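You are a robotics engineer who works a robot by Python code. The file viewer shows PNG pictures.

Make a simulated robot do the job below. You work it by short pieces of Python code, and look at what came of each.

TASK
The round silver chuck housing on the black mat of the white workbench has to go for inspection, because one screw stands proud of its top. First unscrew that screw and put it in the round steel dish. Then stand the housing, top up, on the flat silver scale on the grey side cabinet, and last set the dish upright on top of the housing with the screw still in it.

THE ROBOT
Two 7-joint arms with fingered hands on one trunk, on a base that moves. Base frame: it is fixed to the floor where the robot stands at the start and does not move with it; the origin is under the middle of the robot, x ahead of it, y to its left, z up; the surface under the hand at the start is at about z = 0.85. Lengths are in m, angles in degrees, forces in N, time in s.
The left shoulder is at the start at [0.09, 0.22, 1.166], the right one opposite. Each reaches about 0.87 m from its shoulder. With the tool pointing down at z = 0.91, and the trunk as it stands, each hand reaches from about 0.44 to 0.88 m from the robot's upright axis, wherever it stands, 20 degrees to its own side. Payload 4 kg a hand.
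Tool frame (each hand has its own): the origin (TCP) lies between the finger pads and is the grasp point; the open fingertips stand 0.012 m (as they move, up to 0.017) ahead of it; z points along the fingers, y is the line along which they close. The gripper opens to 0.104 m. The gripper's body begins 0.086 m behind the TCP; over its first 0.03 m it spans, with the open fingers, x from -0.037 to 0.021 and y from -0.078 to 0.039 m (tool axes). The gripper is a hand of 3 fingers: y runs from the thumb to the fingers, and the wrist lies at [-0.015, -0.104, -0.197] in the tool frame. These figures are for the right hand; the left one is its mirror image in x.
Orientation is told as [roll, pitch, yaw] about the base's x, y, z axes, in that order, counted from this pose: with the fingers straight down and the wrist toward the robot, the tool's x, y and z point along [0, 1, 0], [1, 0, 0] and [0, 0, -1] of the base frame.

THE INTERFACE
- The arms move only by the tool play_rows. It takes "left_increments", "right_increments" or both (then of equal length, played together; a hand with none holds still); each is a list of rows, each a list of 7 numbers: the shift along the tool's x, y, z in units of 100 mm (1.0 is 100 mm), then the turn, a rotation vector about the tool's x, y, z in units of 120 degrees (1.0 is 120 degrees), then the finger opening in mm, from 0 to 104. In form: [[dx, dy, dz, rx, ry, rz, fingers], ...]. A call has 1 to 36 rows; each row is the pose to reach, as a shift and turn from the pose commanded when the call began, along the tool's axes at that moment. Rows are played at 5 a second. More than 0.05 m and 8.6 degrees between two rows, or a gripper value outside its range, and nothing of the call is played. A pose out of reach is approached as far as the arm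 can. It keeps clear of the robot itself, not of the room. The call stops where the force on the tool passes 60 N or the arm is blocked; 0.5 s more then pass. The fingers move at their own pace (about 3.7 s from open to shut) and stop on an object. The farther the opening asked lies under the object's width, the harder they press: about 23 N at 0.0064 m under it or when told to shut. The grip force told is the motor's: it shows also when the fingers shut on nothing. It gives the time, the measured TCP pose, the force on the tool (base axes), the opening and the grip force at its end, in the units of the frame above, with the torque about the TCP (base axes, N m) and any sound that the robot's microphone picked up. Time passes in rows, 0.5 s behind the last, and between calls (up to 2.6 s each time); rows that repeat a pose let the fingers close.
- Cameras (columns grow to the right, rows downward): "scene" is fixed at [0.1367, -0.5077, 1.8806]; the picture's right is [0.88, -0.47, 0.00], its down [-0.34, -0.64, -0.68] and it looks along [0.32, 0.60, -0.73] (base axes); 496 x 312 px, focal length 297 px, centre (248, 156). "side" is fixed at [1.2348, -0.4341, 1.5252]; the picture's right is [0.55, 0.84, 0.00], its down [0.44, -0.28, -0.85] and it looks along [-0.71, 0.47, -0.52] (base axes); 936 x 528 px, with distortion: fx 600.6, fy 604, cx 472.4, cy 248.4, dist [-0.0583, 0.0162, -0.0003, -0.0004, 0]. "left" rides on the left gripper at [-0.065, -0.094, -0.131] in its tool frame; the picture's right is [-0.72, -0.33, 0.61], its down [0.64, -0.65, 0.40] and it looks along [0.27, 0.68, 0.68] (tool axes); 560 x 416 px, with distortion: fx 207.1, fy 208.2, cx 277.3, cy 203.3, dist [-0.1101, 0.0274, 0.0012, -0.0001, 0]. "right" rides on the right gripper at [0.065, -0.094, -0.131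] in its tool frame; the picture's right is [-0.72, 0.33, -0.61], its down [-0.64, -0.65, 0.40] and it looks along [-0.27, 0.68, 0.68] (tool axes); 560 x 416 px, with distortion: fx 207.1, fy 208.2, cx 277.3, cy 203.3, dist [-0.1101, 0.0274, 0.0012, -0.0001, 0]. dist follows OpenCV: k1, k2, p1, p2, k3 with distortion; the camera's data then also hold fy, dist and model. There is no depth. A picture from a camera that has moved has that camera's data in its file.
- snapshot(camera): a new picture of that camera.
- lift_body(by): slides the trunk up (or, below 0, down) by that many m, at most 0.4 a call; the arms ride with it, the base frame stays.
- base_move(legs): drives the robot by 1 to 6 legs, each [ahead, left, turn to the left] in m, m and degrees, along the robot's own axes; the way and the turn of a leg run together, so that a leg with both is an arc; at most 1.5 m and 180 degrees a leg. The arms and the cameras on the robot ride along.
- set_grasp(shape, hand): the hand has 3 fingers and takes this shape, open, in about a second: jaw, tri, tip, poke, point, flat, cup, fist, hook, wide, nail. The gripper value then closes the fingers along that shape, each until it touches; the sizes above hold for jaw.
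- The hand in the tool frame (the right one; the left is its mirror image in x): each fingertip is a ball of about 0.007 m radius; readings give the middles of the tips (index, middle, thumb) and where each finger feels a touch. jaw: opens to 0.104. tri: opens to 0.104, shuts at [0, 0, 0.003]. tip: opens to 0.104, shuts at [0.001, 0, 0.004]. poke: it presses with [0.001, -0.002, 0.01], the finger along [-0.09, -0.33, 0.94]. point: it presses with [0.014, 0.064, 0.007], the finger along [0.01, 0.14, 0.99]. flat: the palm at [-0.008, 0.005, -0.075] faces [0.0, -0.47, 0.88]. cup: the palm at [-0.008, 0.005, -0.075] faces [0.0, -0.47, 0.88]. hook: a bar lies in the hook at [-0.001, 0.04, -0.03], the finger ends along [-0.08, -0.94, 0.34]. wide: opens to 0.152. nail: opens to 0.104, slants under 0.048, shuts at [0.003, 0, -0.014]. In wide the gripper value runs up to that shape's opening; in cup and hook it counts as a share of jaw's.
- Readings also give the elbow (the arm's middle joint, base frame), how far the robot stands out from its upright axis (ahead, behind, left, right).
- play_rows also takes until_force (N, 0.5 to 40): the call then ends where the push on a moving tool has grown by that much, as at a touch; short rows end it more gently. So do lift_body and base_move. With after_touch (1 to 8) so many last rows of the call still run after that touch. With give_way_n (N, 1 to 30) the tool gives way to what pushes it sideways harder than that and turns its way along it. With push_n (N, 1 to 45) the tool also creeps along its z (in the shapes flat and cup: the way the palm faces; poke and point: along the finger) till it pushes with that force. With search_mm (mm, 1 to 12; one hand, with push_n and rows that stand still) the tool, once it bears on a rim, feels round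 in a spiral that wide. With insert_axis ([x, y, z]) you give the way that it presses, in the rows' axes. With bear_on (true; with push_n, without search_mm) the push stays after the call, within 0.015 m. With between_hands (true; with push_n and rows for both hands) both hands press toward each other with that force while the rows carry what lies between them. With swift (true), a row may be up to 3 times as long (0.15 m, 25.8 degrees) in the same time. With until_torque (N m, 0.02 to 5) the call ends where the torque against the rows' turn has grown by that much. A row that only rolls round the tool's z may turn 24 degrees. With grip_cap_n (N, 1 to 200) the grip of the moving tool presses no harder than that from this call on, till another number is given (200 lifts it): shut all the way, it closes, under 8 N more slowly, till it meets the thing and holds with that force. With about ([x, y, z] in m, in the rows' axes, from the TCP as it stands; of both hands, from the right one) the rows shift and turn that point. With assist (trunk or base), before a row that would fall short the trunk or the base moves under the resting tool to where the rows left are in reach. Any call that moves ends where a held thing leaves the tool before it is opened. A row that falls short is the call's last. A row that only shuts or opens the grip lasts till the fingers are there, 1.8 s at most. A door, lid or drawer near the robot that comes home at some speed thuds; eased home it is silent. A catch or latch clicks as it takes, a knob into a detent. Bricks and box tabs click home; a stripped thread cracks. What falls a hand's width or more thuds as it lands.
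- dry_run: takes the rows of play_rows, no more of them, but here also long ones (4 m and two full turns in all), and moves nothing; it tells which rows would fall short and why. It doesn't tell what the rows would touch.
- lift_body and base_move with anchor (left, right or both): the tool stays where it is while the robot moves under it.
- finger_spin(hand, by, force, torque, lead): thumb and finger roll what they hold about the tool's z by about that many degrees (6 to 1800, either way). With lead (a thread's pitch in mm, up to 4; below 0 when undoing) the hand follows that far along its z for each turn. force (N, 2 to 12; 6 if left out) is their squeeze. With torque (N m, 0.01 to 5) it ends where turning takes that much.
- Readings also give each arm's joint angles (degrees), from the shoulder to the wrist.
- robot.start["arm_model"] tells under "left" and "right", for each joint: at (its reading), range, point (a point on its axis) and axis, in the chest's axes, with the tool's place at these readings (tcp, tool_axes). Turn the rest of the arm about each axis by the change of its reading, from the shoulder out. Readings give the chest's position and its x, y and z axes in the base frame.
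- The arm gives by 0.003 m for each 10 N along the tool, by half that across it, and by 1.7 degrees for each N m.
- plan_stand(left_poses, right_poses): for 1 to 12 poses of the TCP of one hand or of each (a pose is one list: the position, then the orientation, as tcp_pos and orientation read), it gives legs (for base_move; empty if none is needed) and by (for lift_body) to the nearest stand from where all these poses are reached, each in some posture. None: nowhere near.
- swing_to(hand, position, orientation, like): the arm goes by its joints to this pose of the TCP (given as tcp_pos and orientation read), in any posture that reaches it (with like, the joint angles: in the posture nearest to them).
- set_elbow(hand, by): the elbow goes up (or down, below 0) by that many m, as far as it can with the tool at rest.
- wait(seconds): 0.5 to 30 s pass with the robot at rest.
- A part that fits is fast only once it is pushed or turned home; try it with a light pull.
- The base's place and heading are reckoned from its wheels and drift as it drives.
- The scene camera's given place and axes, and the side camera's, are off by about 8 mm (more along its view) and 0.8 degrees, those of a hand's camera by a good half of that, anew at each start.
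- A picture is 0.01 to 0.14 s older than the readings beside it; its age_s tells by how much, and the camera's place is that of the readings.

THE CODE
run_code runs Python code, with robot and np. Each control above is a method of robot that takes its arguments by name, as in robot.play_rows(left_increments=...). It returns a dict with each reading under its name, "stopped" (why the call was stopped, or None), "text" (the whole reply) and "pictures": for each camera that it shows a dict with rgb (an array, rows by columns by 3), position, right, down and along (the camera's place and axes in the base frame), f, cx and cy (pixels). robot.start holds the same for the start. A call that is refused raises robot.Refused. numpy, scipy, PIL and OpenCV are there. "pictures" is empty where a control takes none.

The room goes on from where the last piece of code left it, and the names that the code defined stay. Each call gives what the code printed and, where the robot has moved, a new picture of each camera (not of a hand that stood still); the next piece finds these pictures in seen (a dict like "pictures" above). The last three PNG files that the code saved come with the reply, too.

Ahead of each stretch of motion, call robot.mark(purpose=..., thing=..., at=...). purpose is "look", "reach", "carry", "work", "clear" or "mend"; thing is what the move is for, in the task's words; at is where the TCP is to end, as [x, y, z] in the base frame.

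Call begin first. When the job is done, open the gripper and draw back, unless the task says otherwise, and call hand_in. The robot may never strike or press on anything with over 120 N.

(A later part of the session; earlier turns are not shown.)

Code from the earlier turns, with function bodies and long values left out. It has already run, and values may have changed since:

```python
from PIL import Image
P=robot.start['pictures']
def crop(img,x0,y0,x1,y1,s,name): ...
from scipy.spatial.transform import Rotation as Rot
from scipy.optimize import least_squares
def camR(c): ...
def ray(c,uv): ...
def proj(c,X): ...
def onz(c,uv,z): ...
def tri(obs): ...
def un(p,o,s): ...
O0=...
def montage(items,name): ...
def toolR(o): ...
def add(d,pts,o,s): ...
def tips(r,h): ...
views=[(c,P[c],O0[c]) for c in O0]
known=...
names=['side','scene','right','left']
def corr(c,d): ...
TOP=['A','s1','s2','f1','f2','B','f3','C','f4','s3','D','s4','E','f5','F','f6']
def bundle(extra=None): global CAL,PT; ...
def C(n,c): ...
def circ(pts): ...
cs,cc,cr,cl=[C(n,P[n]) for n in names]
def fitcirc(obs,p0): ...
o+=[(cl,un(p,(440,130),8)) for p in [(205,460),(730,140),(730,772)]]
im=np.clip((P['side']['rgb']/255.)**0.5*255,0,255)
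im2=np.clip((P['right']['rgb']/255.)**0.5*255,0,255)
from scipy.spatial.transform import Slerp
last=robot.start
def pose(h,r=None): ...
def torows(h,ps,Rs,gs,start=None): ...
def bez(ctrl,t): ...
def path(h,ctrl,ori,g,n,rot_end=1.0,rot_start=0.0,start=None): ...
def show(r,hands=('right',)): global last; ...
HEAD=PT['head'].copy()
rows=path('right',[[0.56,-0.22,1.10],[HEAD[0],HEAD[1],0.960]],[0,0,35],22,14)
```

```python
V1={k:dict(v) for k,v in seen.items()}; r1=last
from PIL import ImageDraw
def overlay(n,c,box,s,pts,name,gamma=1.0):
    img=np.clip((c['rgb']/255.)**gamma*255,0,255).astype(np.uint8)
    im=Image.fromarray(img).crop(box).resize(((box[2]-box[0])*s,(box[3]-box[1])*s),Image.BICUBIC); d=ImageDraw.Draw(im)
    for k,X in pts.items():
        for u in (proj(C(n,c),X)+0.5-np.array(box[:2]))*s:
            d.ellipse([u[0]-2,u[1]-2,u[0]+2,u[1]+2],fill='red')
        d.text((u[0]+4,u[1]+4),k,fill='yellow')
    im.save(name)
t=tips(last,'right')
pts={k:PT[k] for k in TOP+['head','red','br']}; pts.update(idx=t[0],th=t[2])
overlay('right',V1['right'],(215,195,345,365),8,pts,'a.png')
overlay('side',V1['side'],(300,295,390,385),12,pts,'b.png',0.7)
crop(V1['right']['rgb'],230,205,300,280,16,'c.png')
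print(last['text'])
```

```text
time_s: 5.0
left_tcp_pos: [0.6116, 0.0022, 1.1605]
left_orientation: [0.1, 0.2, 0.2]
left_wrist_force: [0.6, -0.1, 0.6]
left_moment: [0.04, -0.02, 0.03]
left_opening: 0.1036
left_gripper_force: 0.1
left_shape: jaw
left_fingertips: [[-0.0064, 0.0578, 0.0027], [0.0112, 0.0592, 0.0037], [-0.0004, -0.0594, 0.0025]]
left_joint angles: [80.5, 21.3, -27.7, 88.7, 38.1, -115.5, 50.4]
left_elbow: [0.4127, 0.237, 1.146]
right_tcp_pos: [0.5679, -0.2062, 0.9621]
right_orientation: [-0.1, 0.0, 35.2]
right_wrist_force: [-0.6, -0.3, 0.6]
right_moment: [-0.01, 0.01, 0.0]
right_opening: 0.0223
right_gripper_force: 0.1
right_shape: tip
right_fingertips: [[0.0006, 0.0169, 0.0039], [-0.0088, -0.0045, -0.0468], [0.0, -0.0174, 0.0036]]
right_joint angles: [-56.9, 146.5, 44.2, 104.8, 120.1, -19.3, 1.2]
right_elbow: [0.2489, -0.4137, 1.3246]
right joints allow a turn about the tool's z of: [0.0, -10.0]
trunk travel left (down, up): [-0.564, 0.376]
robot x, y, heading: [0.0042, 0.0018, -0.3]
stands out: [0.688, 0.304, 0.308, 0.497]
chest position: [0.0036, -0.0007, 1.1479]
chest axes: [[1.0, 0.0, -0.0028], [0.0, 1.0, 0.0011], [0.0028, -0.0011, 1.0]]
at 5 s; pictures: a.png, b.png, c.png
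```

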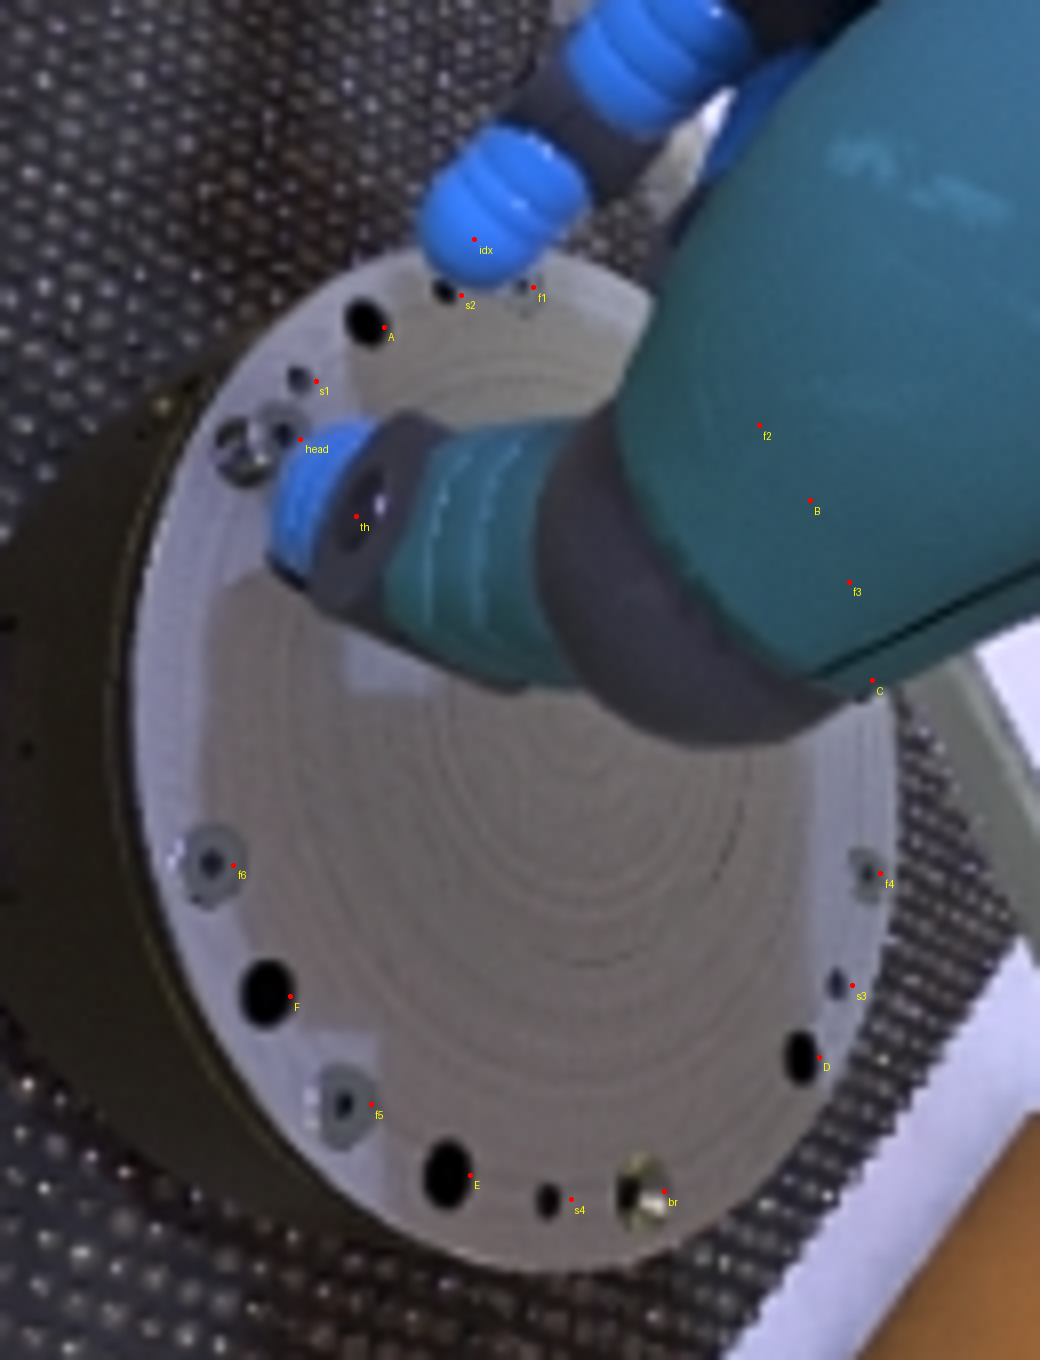

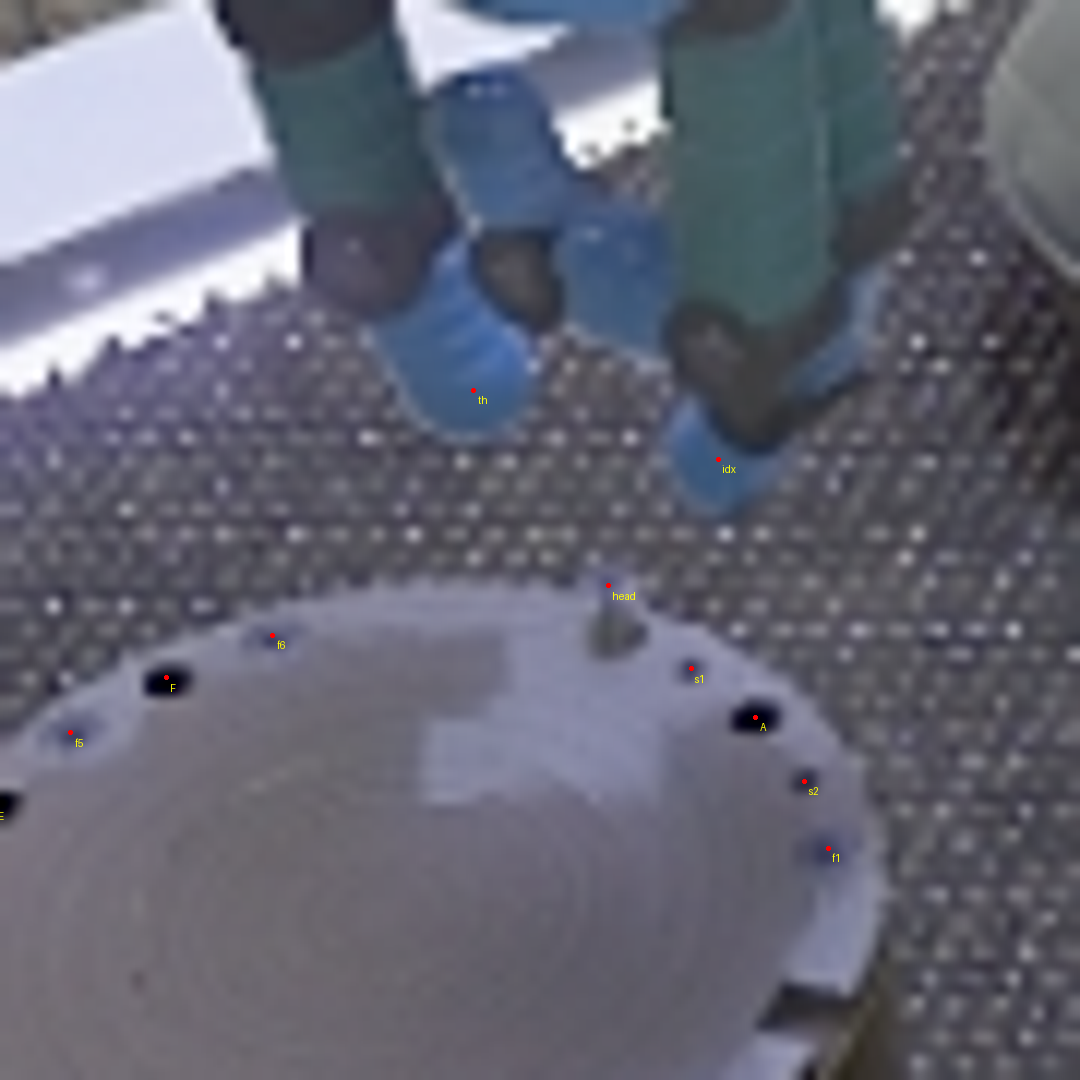

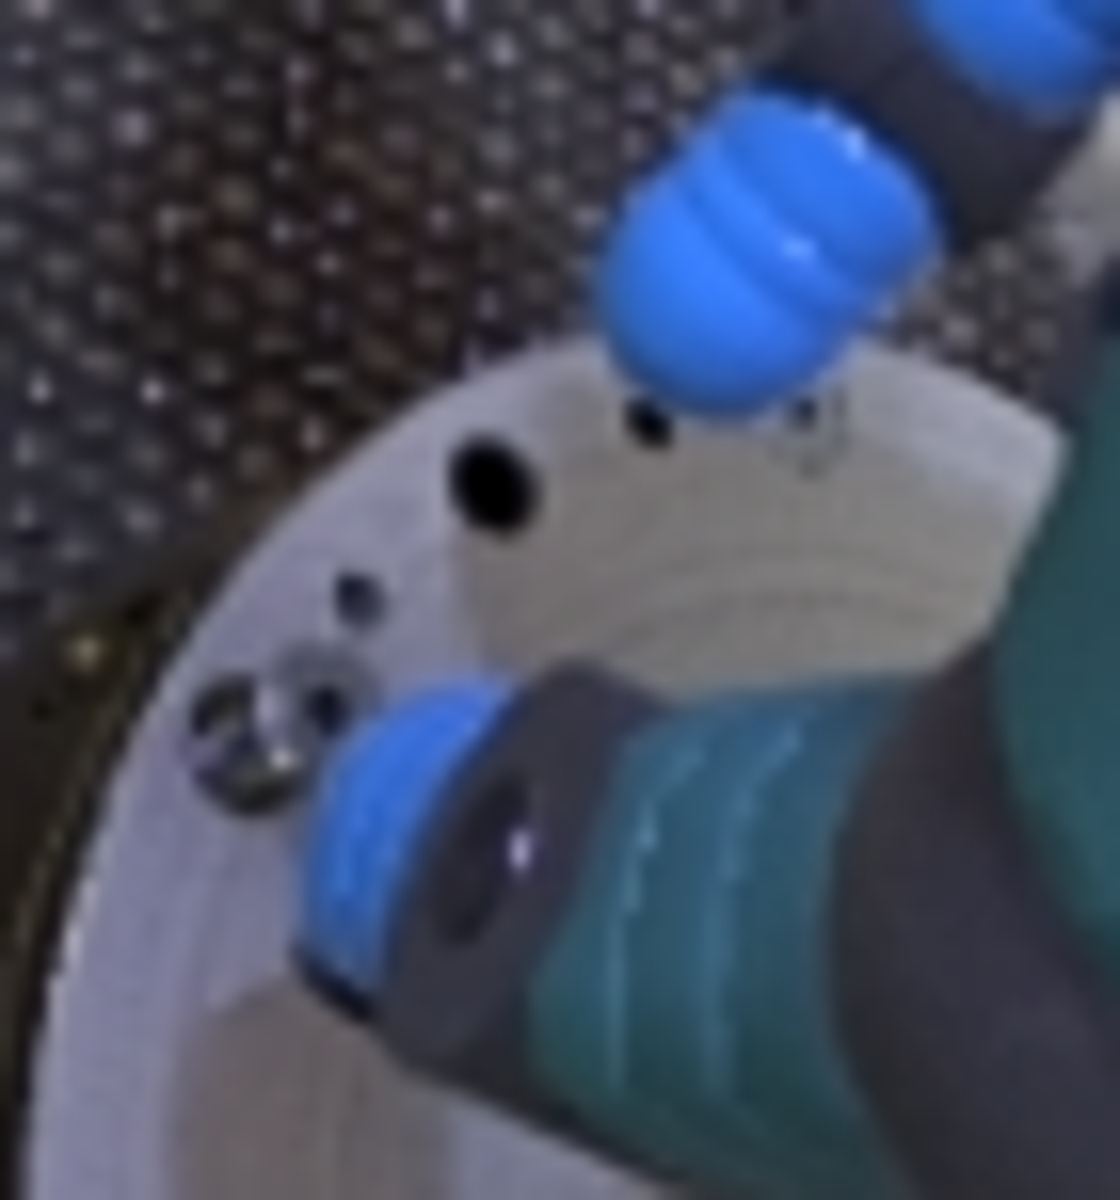

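```python
o1={}
add(o1,dict(f6=(211,864),F=(267,993),f5=(344,1105),E=(447,1175),s4=(548,1201),D=(800,1057),s3=(836,985),f4=(868,874),br=(641,1193)),(215,195),8)
add(o1,dict(A=(493,485),s1=(358,597),s2=(648,420),f1=(806,410),head=(323,703),base=(252,745)),(230,205),16)
O0['side']['base']=un((616,637),(300,295),12)
O0['side']['head']=un((607,584),(300,295),12)
views.append(('right',V1['right'],o1))
known=[(n,c,X,uv,s*1.5) for n,c,X,uv,s in known]
known+=[('side',V1['side'],t[2],un((470,376),(300,295),12),0.5),('side',V1['side'],t[0],un((720,455),(300,295),12),0.5),('right',V1['right'],t[0],un((712,298),(230,205),16),0.7)]
bundle()
for k in ['head','base','A','s1','f6','h1','matFR','disp']: print(k,PT[k],[np.round(proj(C(n,c),PT[k])[0]-o[k],1) for n,c,o in views if k in o])
for n,c,X,uv,s in known: print(n,proj(C(n,c),X)[0]-uv)
print(circ([PT[k] for k in TOP]))
rows=path('right',[[PT['head'][0],PT['head'][1],0.93]],[0,0,35],22,8)
print(robot.dry_run(right_increments=rows)['text'])
```

```text
rms 0.4359541921157396 sd head [0.0006 0.0005 0.0007]
{'side': array([ 0.0041,  0.0028,  0.0007, -0.0066,  0.0016, -0.0101]), 'scene': array([ 0.0035,  0.0051,  0.0013, -0.0028, -0.0135, -0.0025]), 'right': array([ 0.0019,  0.0055,  0.0135, -0.0079, -0.0002, -0.001 ]), 'left': array([ 0.0019, -0.0004, -0.0013, -0.0067, -0.0012,  0.0003])}
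head [ 0.5673 -0.2071  0.9324] [array([ 0.1, -0.1]), array([ 0.4, -0.4]), array([-0.1,  0.4]), array([0. , 0.3])]
base [ 0.5678 -0.2073  0.924 ] [array([-0.1,  0. ]), array([-0., -0.])]
A [ 0.5907 -0.1985  0.9241] [array([ 0.1, -0.1]), array([-0.1,  0. ]), array([-0. , -0.2]), array([-0.1,  0. ]), array([0. , 0.1])]
s1 [ 0.5782 -0.2017  0.924 ] [array([ 0. , -0.1]), array([ 0. , -0.2]), array([-0.1, -0. ])]
f6 [ 0.5452 -0.2437  0.9245] [array([-0.1,  0.1]), array([-0.1,  0.2]), array([ 0. , -0.1])]
h1 [ 1.264  -0.0297  0.8521] [array([0.2, 0.1]), array([-0.1,  0.2]), array([-0.,  0.])]
matFR [ 0.4041 -0.3899  0.8507] [array([-0.3,  0.1]), array([-0.3, -0.2])]
disp [0.4025 1.0543 0.8892] [array([ 0., -0.]), array([0., 0.])]
side [-0.2934 -0.1027]
side [-0.7404  1.399 ]
side [-0.8195 -0.1094]
side [-0.3717 -0.9068]
side [-1.013  -1.8148]
right [-0.4815  0.4954]
right [-0.4702 -5.1831]
left [0.0307 0.6561]
left [-0.8041 -1.9789]
side [0.3207 0.5985]
side [-0.1536 -0.2507]
right [-0.1829 -0.0315]
(array([ 0.5982, -0.2507,  0.0531]), np.float64(0.0003524379430251273))
every row is in reach
right fingertips at the last pose, as now bent (base frame): [[0.581, -0.198, 0.926], [0.569, -0.217, 0.977], [0.552, -0.218, 0.927]]
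at 5 s; pictures: scene, side
```

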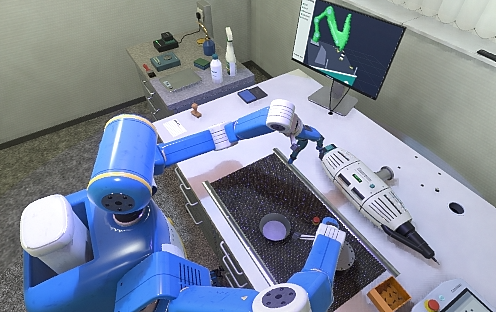

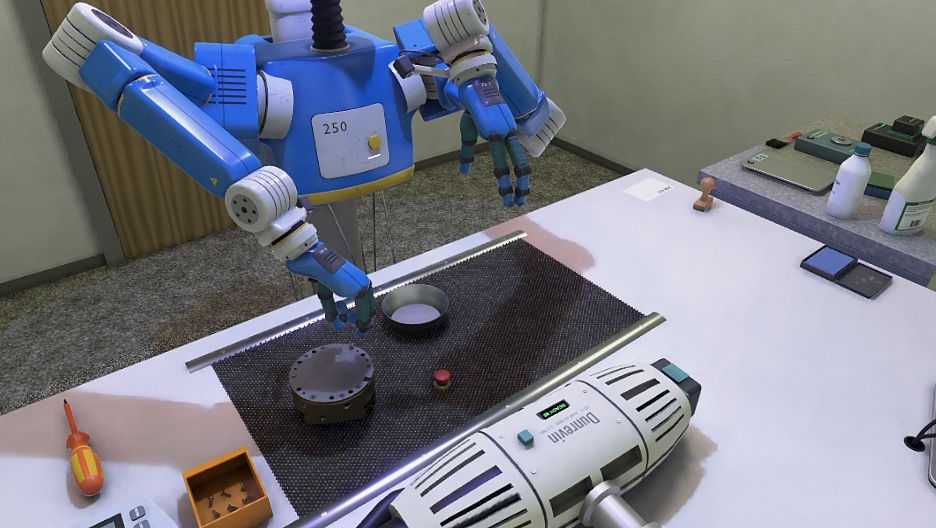

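```python
robot.mark(purpose='reach',thing='screw',at=[0.5679,-0.2073,0.935])
rows=path('right',[[0.5679,-0.2073,0.9350]],[0,0,35],22,7)
show(robot.play_rows(right_increments=rows,until_force=3))
r=robot.snapshot(camera='right'); cR=r['pictures']['right']; cS=robot.snapshot(camera='side')['pictures']['side']
t=tips(last,'right'); print(t)
pts={k:PT[k] for k in TOP+['head','base']}; pts.update(idx=t[0],th=t[2])
overlay('right',cR,(230,190,310,280),12,pts,'a.png')
overlay('side',cS,(320,315,380,365),18,pts,'b.png',0.7)
```

```text
t 6.8 stopped None
  right_tcp_pos [0.569, -0.207, 0.9357]
  right_orientation [-0.1, -0.1, 34.7]
  right_wrist_force [0.2, -0.5, 1.4]
  right_moment [0.02, 0.05, 0.02]
  right_opening 0.0223
  right_gripper_force 0.1
  right_shape tip
  right_fingertips [[0.0006, 0.0169, 0.0039], [-0.0088, -0.0045, -0.0468], [0.0, -0.0174, 0.0036]]
  right_touch [[0.003, 0.0194, 0.0122], None, [0.0021, -0.0208, 0.0112]]
  right_joint angles [-62.7, 146.8, 47.1, 104.3, 111.9, -17.6, 7.2]
  right_elbow [0.2577, -0.4197, 1.3065]
  right joints allow a turn about the tool's z of [0.0, 0.0]
  trunk travel left (down, up) [-0.564, 0.376]
  robot x, y, heading [0.0042, 0.0018, -0.3]
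  stands out [0.688, 0.304, 0.308, 0.501]
  chest position [0.0034, -0.0006, 1.1483]
  chest axes [[1.0, 0.0, -0.0026], [0.0, 1.0, 0.001], [0.0026, -0.001, 1.0]]
[[ 0.5826 -0.1969  0.9318]
 [ 0.5702 -0.2168  0.9825]
 [ 0.5547 -0.2169  0.9321]]
at 7 s; pictures: scene, right, side, a.png, b.png
```

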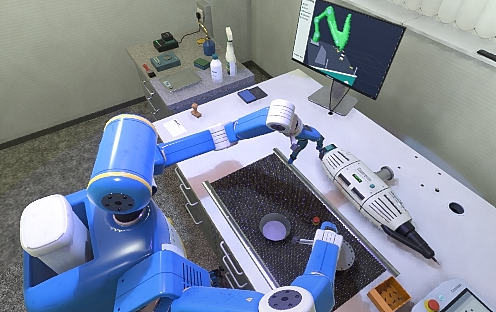

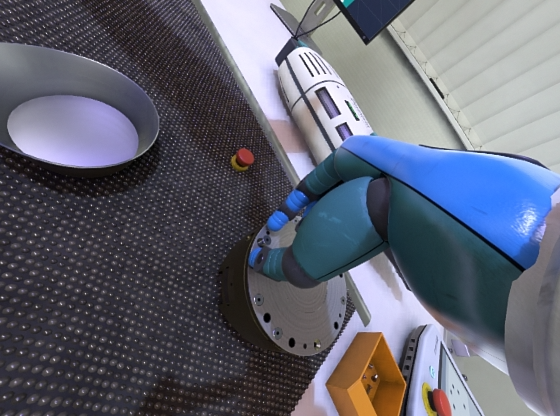

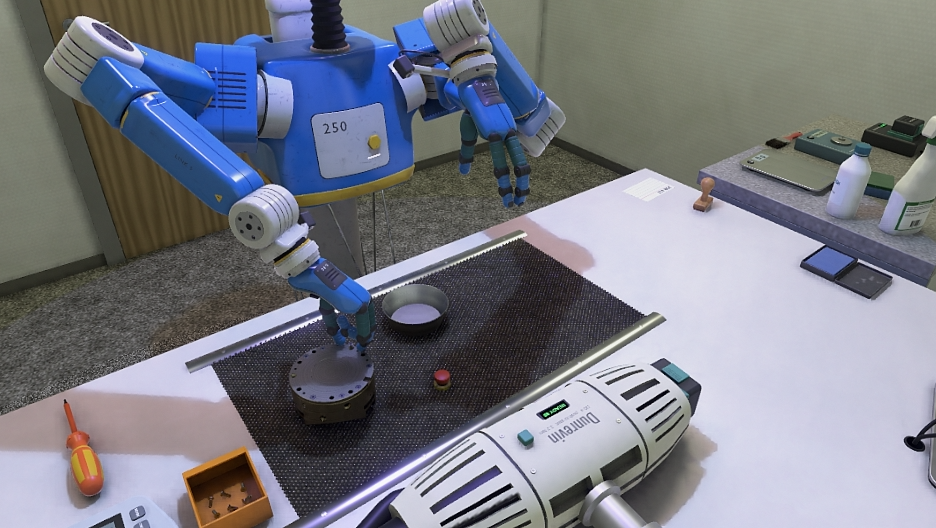

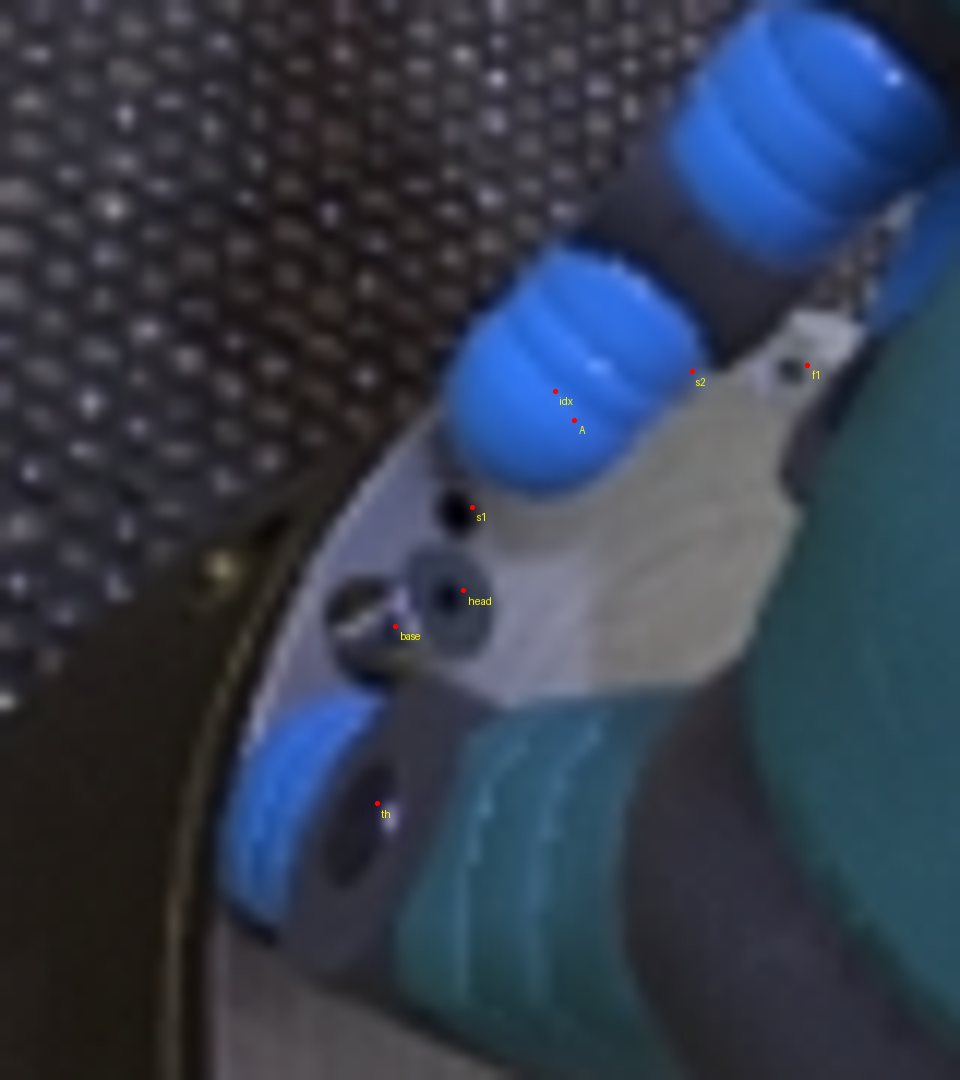

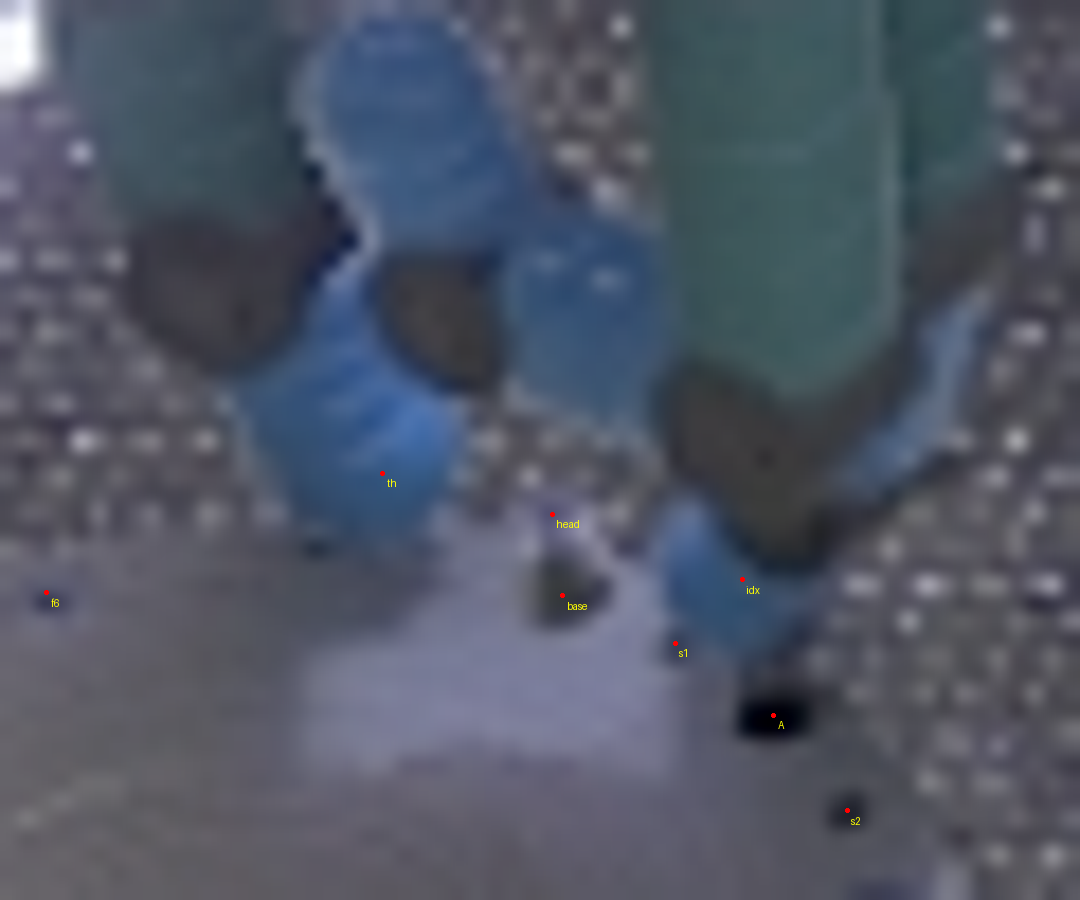

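```python
X,e=tri([(C('right',cR),un((449,599),(230,190),12)),(C('side',cS),un((552,514),(320,315),18))])
Xi,e2=tri([(C('right',cR),un((540,403),(230,190),12)),(C('side',cS),un((738,578),(320,315),18))])
p,R=pose('right'); print(X,e,R.T@(X-p),'index',R.T@(Xi-p),e2)
print('head dia',np.linalg.norm(onz(C('right',cR),un((440,547),(230,190),12),X[2])-onz(C('right',cR),un((462,658),(230,190),12),X[2])))
```

```text
[ 0.5665 -0.207   0.9318] [array([-0. , -0.2]), array([-0.1,  0. ])] [ 0.0014 -0.002   0.0039] index [0.0011 0.0159 0.0045] [array([-0. , -0.2]), array([-0.1,  0. ])]
head dia 0.007338932757367744
at 7 s; pictures: none, as the robot has not moved
```

```python
robot.mark(purpose='work',thing='screw',at=[0.5678,-0.2072,0.938])
show(robot.play_rows(right_increments=[[0.003,-0.006,0,0,0,0,13],[0.005,-0.011,-0.001,0,0,0,13]]))
r=robot.finger_spin(hand='right',by=-720,force=6,lead=-0.7); show(r)
def look(box=(230,190,310,280),sbox=(320,315,380,365)):
    global cR,cS,t
    cR=robot.snapshot(camera='right')['pictures']['right']; cS=robot.snapshot(camera='side')['pictures']['side']
    t=tips(last,'right')
    pts={k:PT[k] for k in ['A','s1','f6','head','base']}; pts.update(idx=t[0],th=t[2])
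    overlay('right',cR,box,12,pts,'a.png')
    overlay('side',cS,sbox,18,pts,'b.png',0.7)
look()
```

```text
t 7.9 stopped None
  right_tcp_pos [0.5675, -0.2069, 0.9389]
  right_orientation [-0.1, -0.2, 34.7]
  right_wrist_force [-1.5, -0.1, 5.7]
  right_moment [0.02, 0.01, 0.0]
  right_opening 0.0124
  right_gripper_force 4.7
  right_shape tip
  right_fingertips [[0.0019, 0.0034, -0.0005], [-0.009, -0.0033, -0.0545], [0.0, -0.0062, -0.0005]]
  right_touch [[0.0018, 0.0018, 0.004], None, None]
  right_joint angles [-62.3, 146.4, 46.9, 104.6, 111.7, -17.6, 7.4]
  right_elbow [0.2563, -0.422, 1.3096]
  right joints allow a turn about the tool's z of [0.0, 0.0]
  trunk travel left (down, up) [-0.564, 0.376]
  robot x, y, heading [0.0042, 0.0018, -0.3]
  stands out [0.688, 0.304, 0.308, 0.502]
  chest position [0.0036, -0.0012, 1.1486]
  chest axes [[1.0, 0.0, -0.0019], [0.0, 1.0, 0.0009], [0.0019, -0.0009, 1.0]]
t 9.4 stopped the grip shut on nothing
  right_tcp_pos [0.5659, -0.2079, 0.9398]
  right_orientation [0.0, 0.0, 34.7]
  right_wrist_force [-0.6, 0.1, 2.1]
  right_mean force [-0.36, -0.46, 4.79]
  right_moment [0.01, 0.03, 0.01]
  right_opening 0.0068
  right_gripper_force 6.2
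  right_shape tip
  right_fingertips [[0.0019, 0.005, 0.0018], [-0.009, -0.0022, -0.0592], [-0.0002, -0.007, 0.0024]]
  right_joint angles [-62.0, 146.2, 47.1, 104.8, 111.9, -18.2, 7.2]
  right_elbow [0.2583, -0.4185, 1.3101]
  trunk travel left (down, up) [-0.565, 0.375]
  robot x, y, heading [0.0042, 0.0018, -0.3]
  stands out [0.688, 0.304, 0.308, 0.503]
  chest position [0.0041, -0.0014, 1.1485]
  chest axes [[1.0, 0.0, -0.0024], [0.0, 1.0, 0.0011], [0.0024, -0.0011, 1.0]]
  fingers rolled 0.0
  strokes 0
at 9 s; pictures: scene, right, side, a.png, b.png
```

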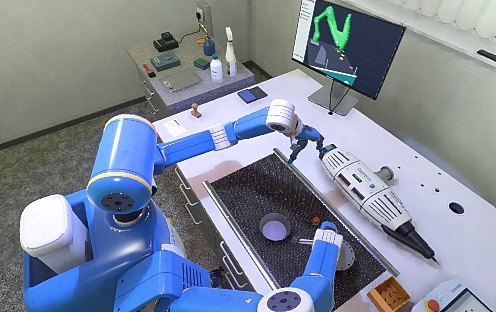

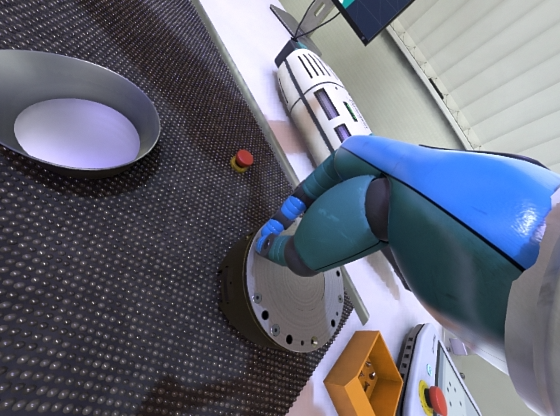

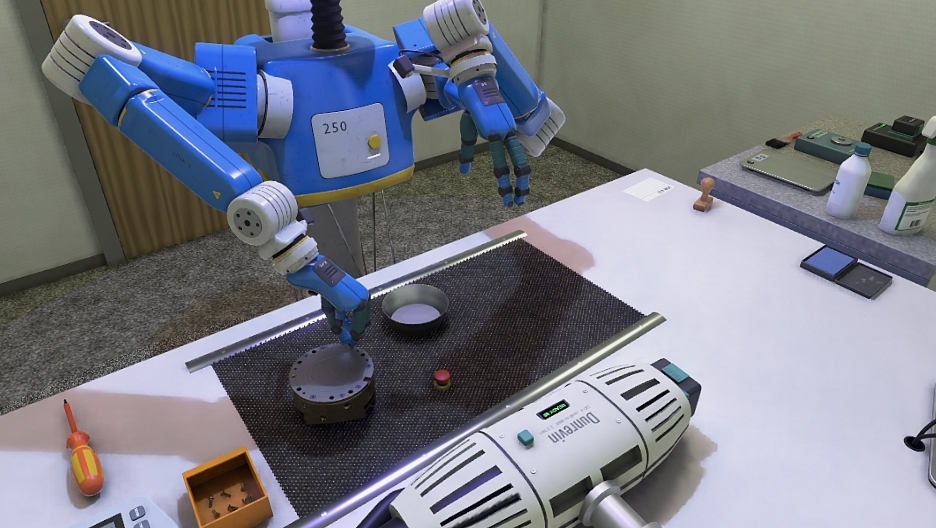

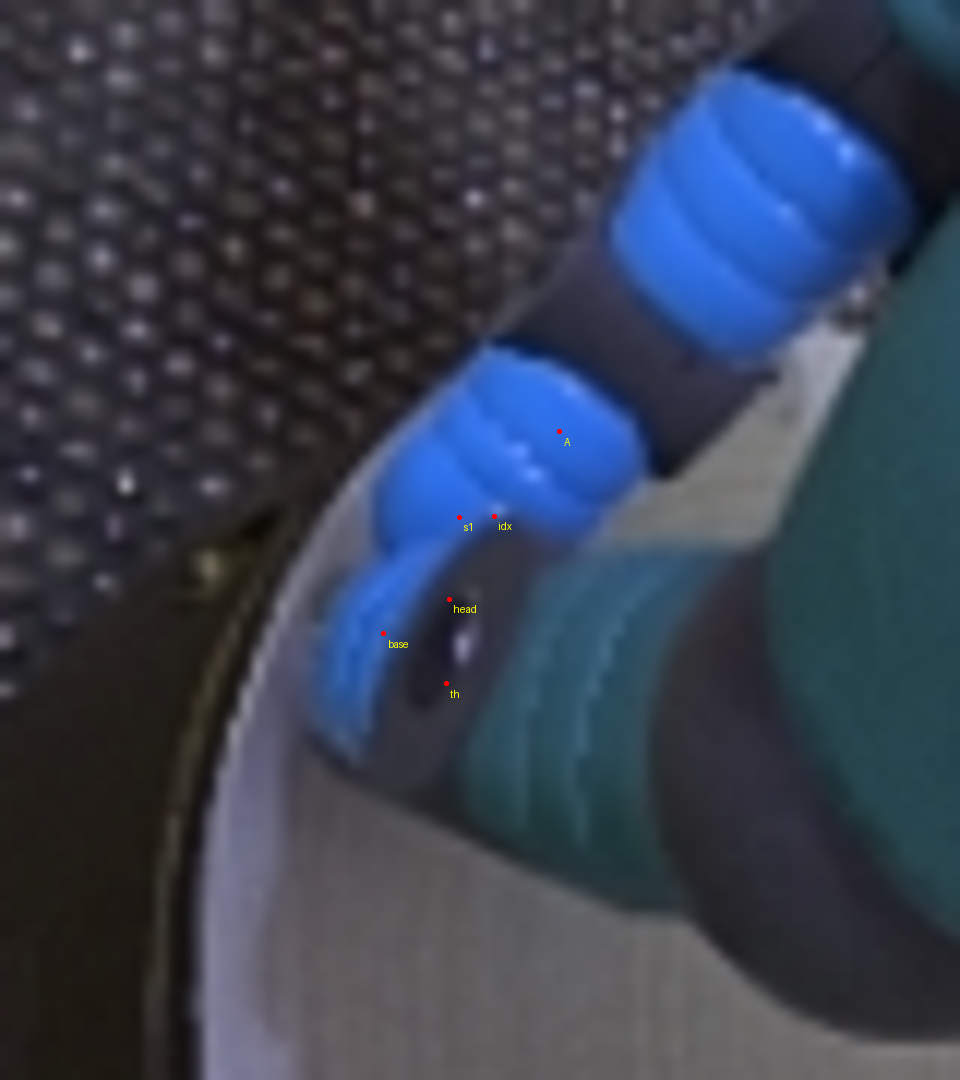

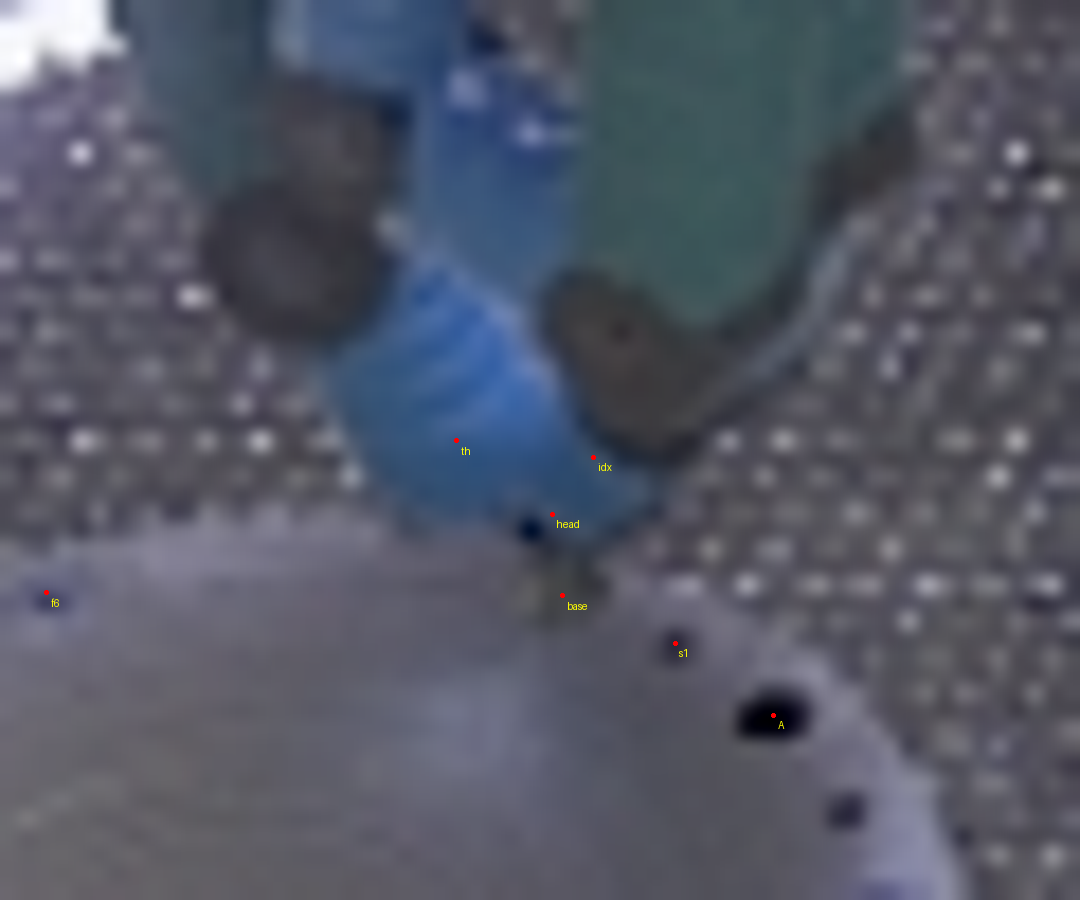

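```python
r=robot.snapshot(camera='left'); print(r['text'])
cL=r['pictures']['left']
crop(cL['rgb'],440,130,560,290,8,'a.png')
```

```text
taken
at 9 s; pictures: a.png
```

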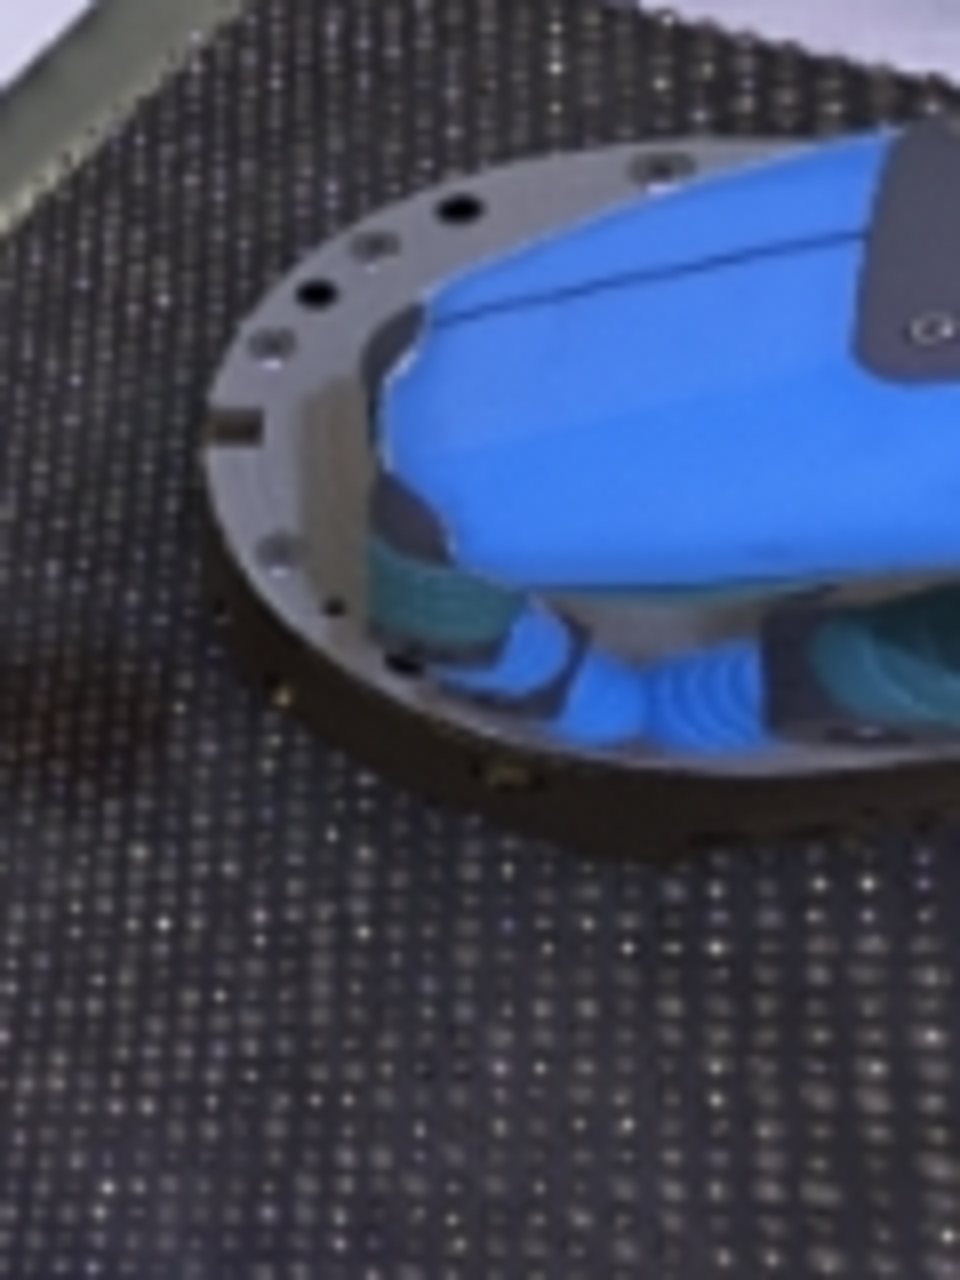

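```python
robot.mark(purpose='mend',thing='screw',at=[0.5675,-0.2072,0.9365])
show(robot.play_rows(right_increments=[[0,0,0,0,0,0,18]],grip_cap_n=6))
look()
```

```text
t 10.5 stopped None
  right_tcp_pos [0.5653, -0.2068, 0.9398]
  right_orientation [-0.1, 0.0, 34.7]
  right_wrist_force [-0.1, -1.2, 0.1]
  right_mean force [-0.38, -0.33, 0.89]
  right_moment [-0.02, 0.01, 0.0]
  right_opening 0.0185
  right_gripper_force 0.0
  right_shape tip
  right_fingertips [[-0.0001, 0.0157, 0.0043], [-0.0078, -0.0044, -0.047], [0.0005, -0.0171, 0.0032]]
  right_joint angles [-62.0, 146.2, 47.0, 104.9, 111.8, -18.1, 7.4]
  right_elbow [0.2583, -0.4185, 1.3101]
  right joints allow a turn about the tool's z of [0.0, 0.0]
  trunk travel left (down, up) [-0.565, 0.375]
  robot x, y, heading [0.0042, 0.0018, -0.3]
  stands out [0.688, 0.304, 0.308, 0.503]
  chest position [0.0031, -0.0013, 1.1492]
  chest axes [[1.0, 0.0, -0.0027], [0.0, 1.0, 0.0011], [0.0027, -0.0011, 1.0]]
at 11 s; pictures: scene, right, side, a.png, b.png
```

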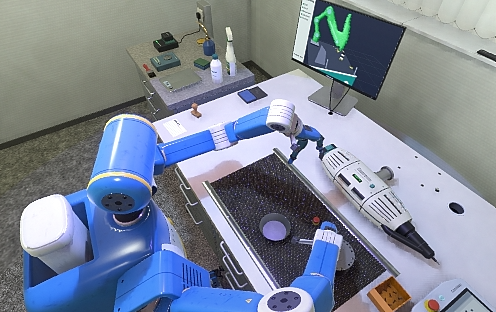

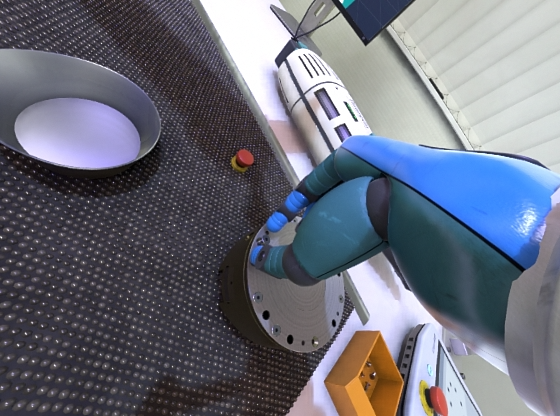

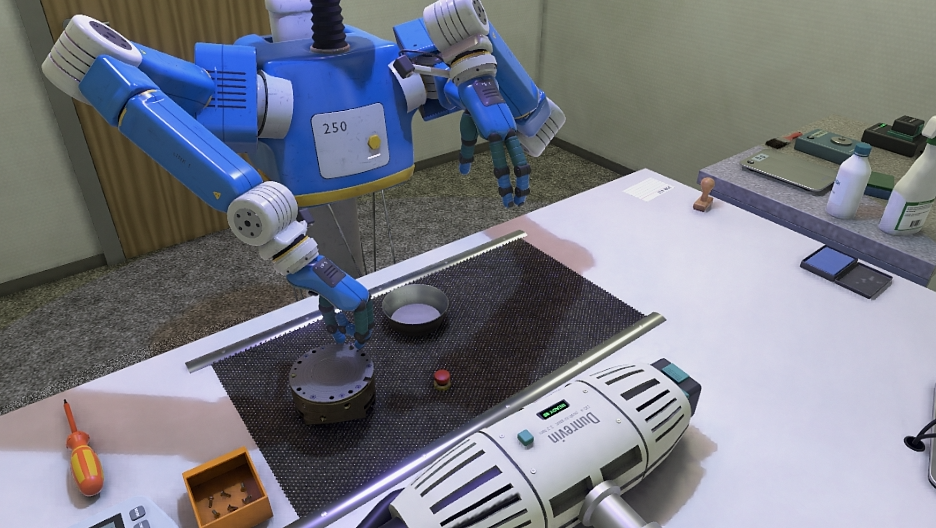

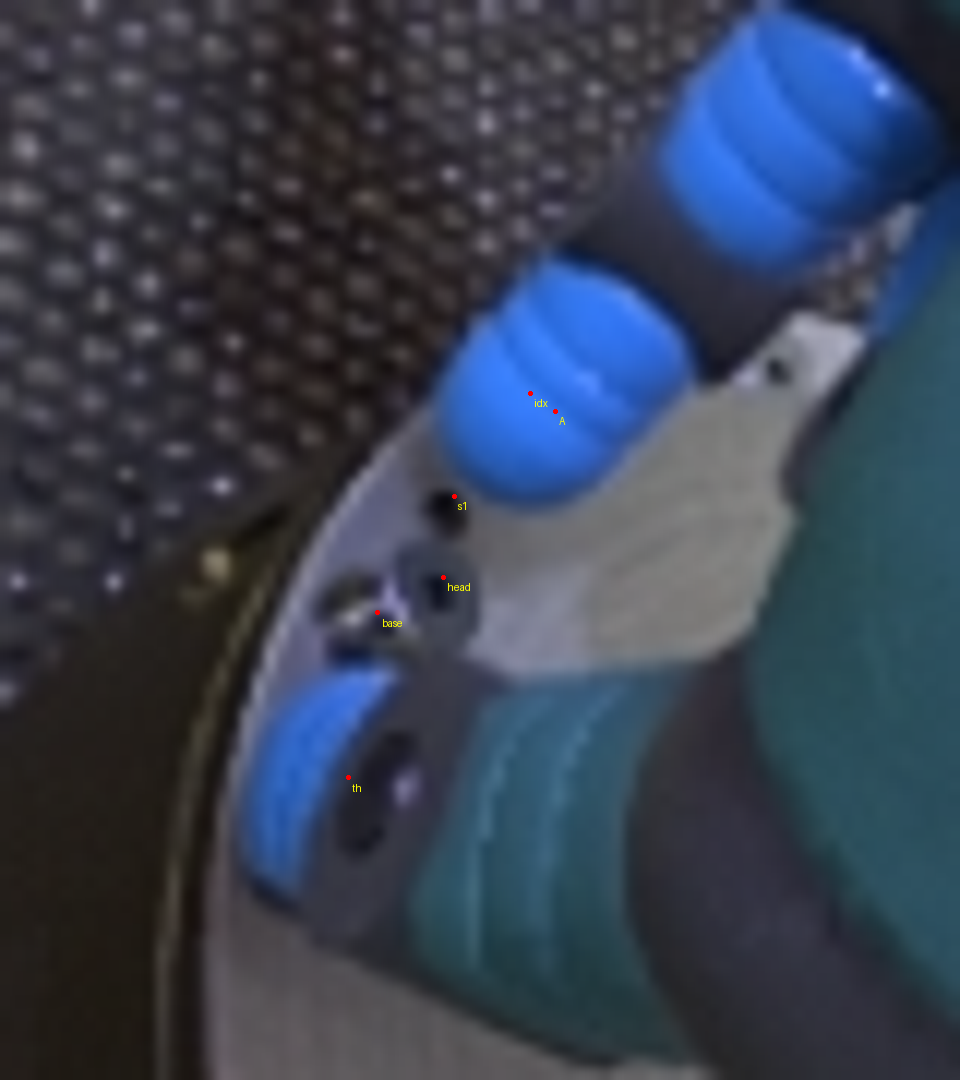

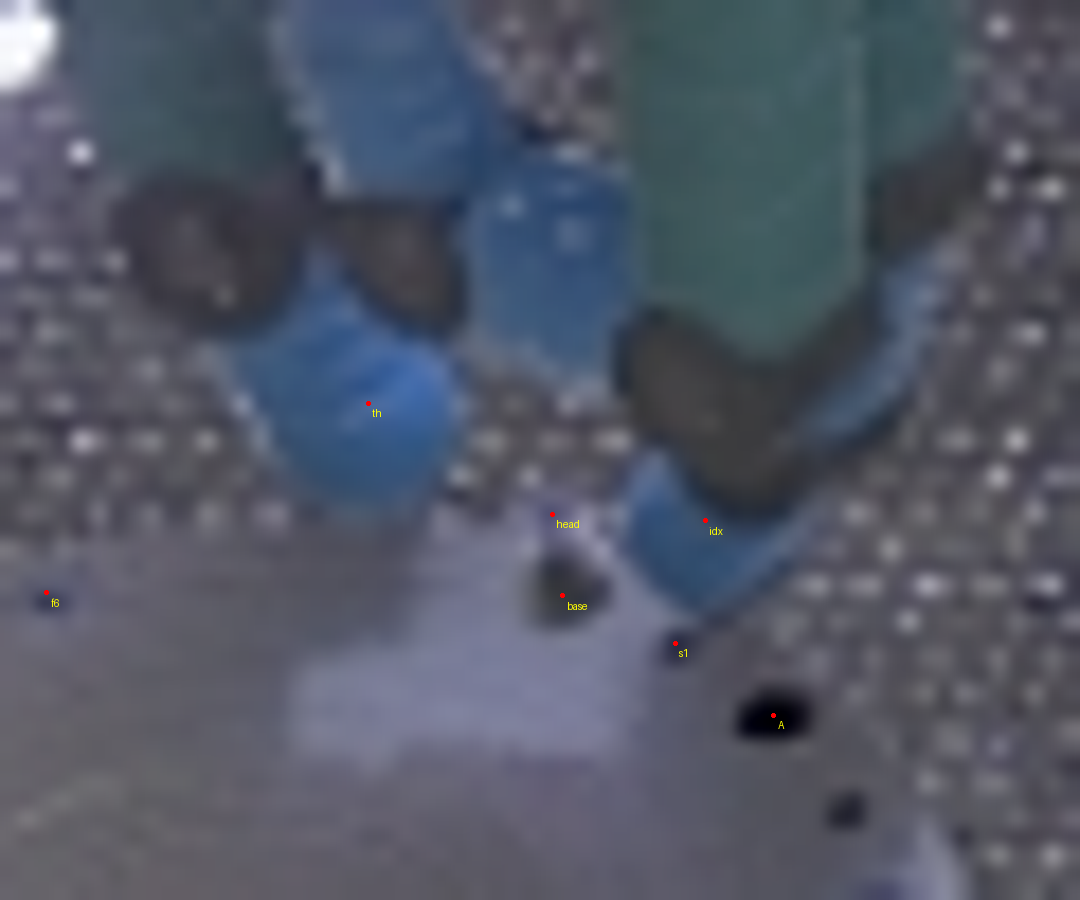

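```python
import os; print(os.listdir('.'))
def blob(img,uv,rad):
    g=img.astype(float).mean(2); u=np.array(uv,float)
    for _ in range(4):
        x0,y0=int(round(u[0])),int(round(u[1])); ys,xs=np.mgrid[y0-rad:y0+rad+1,x0-rad:x0+rad+1]
        w=g[ys,xs]; m=(xs-u[0])**2+(ys-u[1])**2<=rad*rad; th=(np.percentile(w[m],80)+w[m].min())/2
        w=np.clip(th-w,0,None)*m; u=np.array([(w*xs).sum(),(w*ys).sum()])/w.sum()
    return u
# camera in the tool frame
p1,R1=pose('right',r1); c1=C('right',V1['right'])
CT_p=R1.T@(c1['position']-p1); CT_R=R1.T@camR(c1); print(CT_p)
def pnp(c,keys=('F','E','D','s4','s3','s1','f6','f5','f4','f1','head')):
    c=C('right',c); rad=dict(F=6,E=6,D=5,A=5)
    uv=np.array([blob(c['rgb'],proj(c,PT[k])[0],rad.get(k,3)) for k in keys]); X=np.array([PT[k] for k in keys])
    s=least_squares(lambda d:np.r_[(proj(corr(c,d),X)-uv).ravel()/.2,d[3:]/.002],np.zeros(6),loss='soft_l1',x_scale=.001)
    c2=corr(c,s.x); R=camR(c2)@CT_R.T; p=c2['position']-R@CT_p
    print('res',np.round(s.fun[:-3]*.2,1)); print('tcp',p,'head in tool',R.T@(PT['head']-p)); return p,R
pv,Rv=pnp(cR)
ct=dict(c1); ct['position']=CT_p; ct['right'],ct['down'],ct['along']=CT_R.T
for z in (.003,.004,.005): print('at touch',onz(ct,un((449,599),(230,190),12),z))
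```

```text
['now.json', '.link', '.new', 'a.png', '.mark', 'c.png', '.shown', 'printed.txt', 'pics', 'b.png']
[ 0.0563 -0.0886 -0.1217]
res [-0.   0.1  0.   0.1  0.  -0.1  0.1 -0.2 -0.1  0.  -0.1 -0.  -0.  -0.1
 -0.  -0.1  0.2 -0.   3.6  1.7 -0.3 -0. ]
tcp [ 0.566  -0.208   0.9392] head in tool [0.     0.0016 0.0068]
at touch [ 0.0005 -0.0009  0.003 ]
at touch [ 0.     -0.0002  0.004 ]
at touch [-0.0004  0.0005  0.005 ]
at 11 s; pictures: none, as the robot has not moved
```

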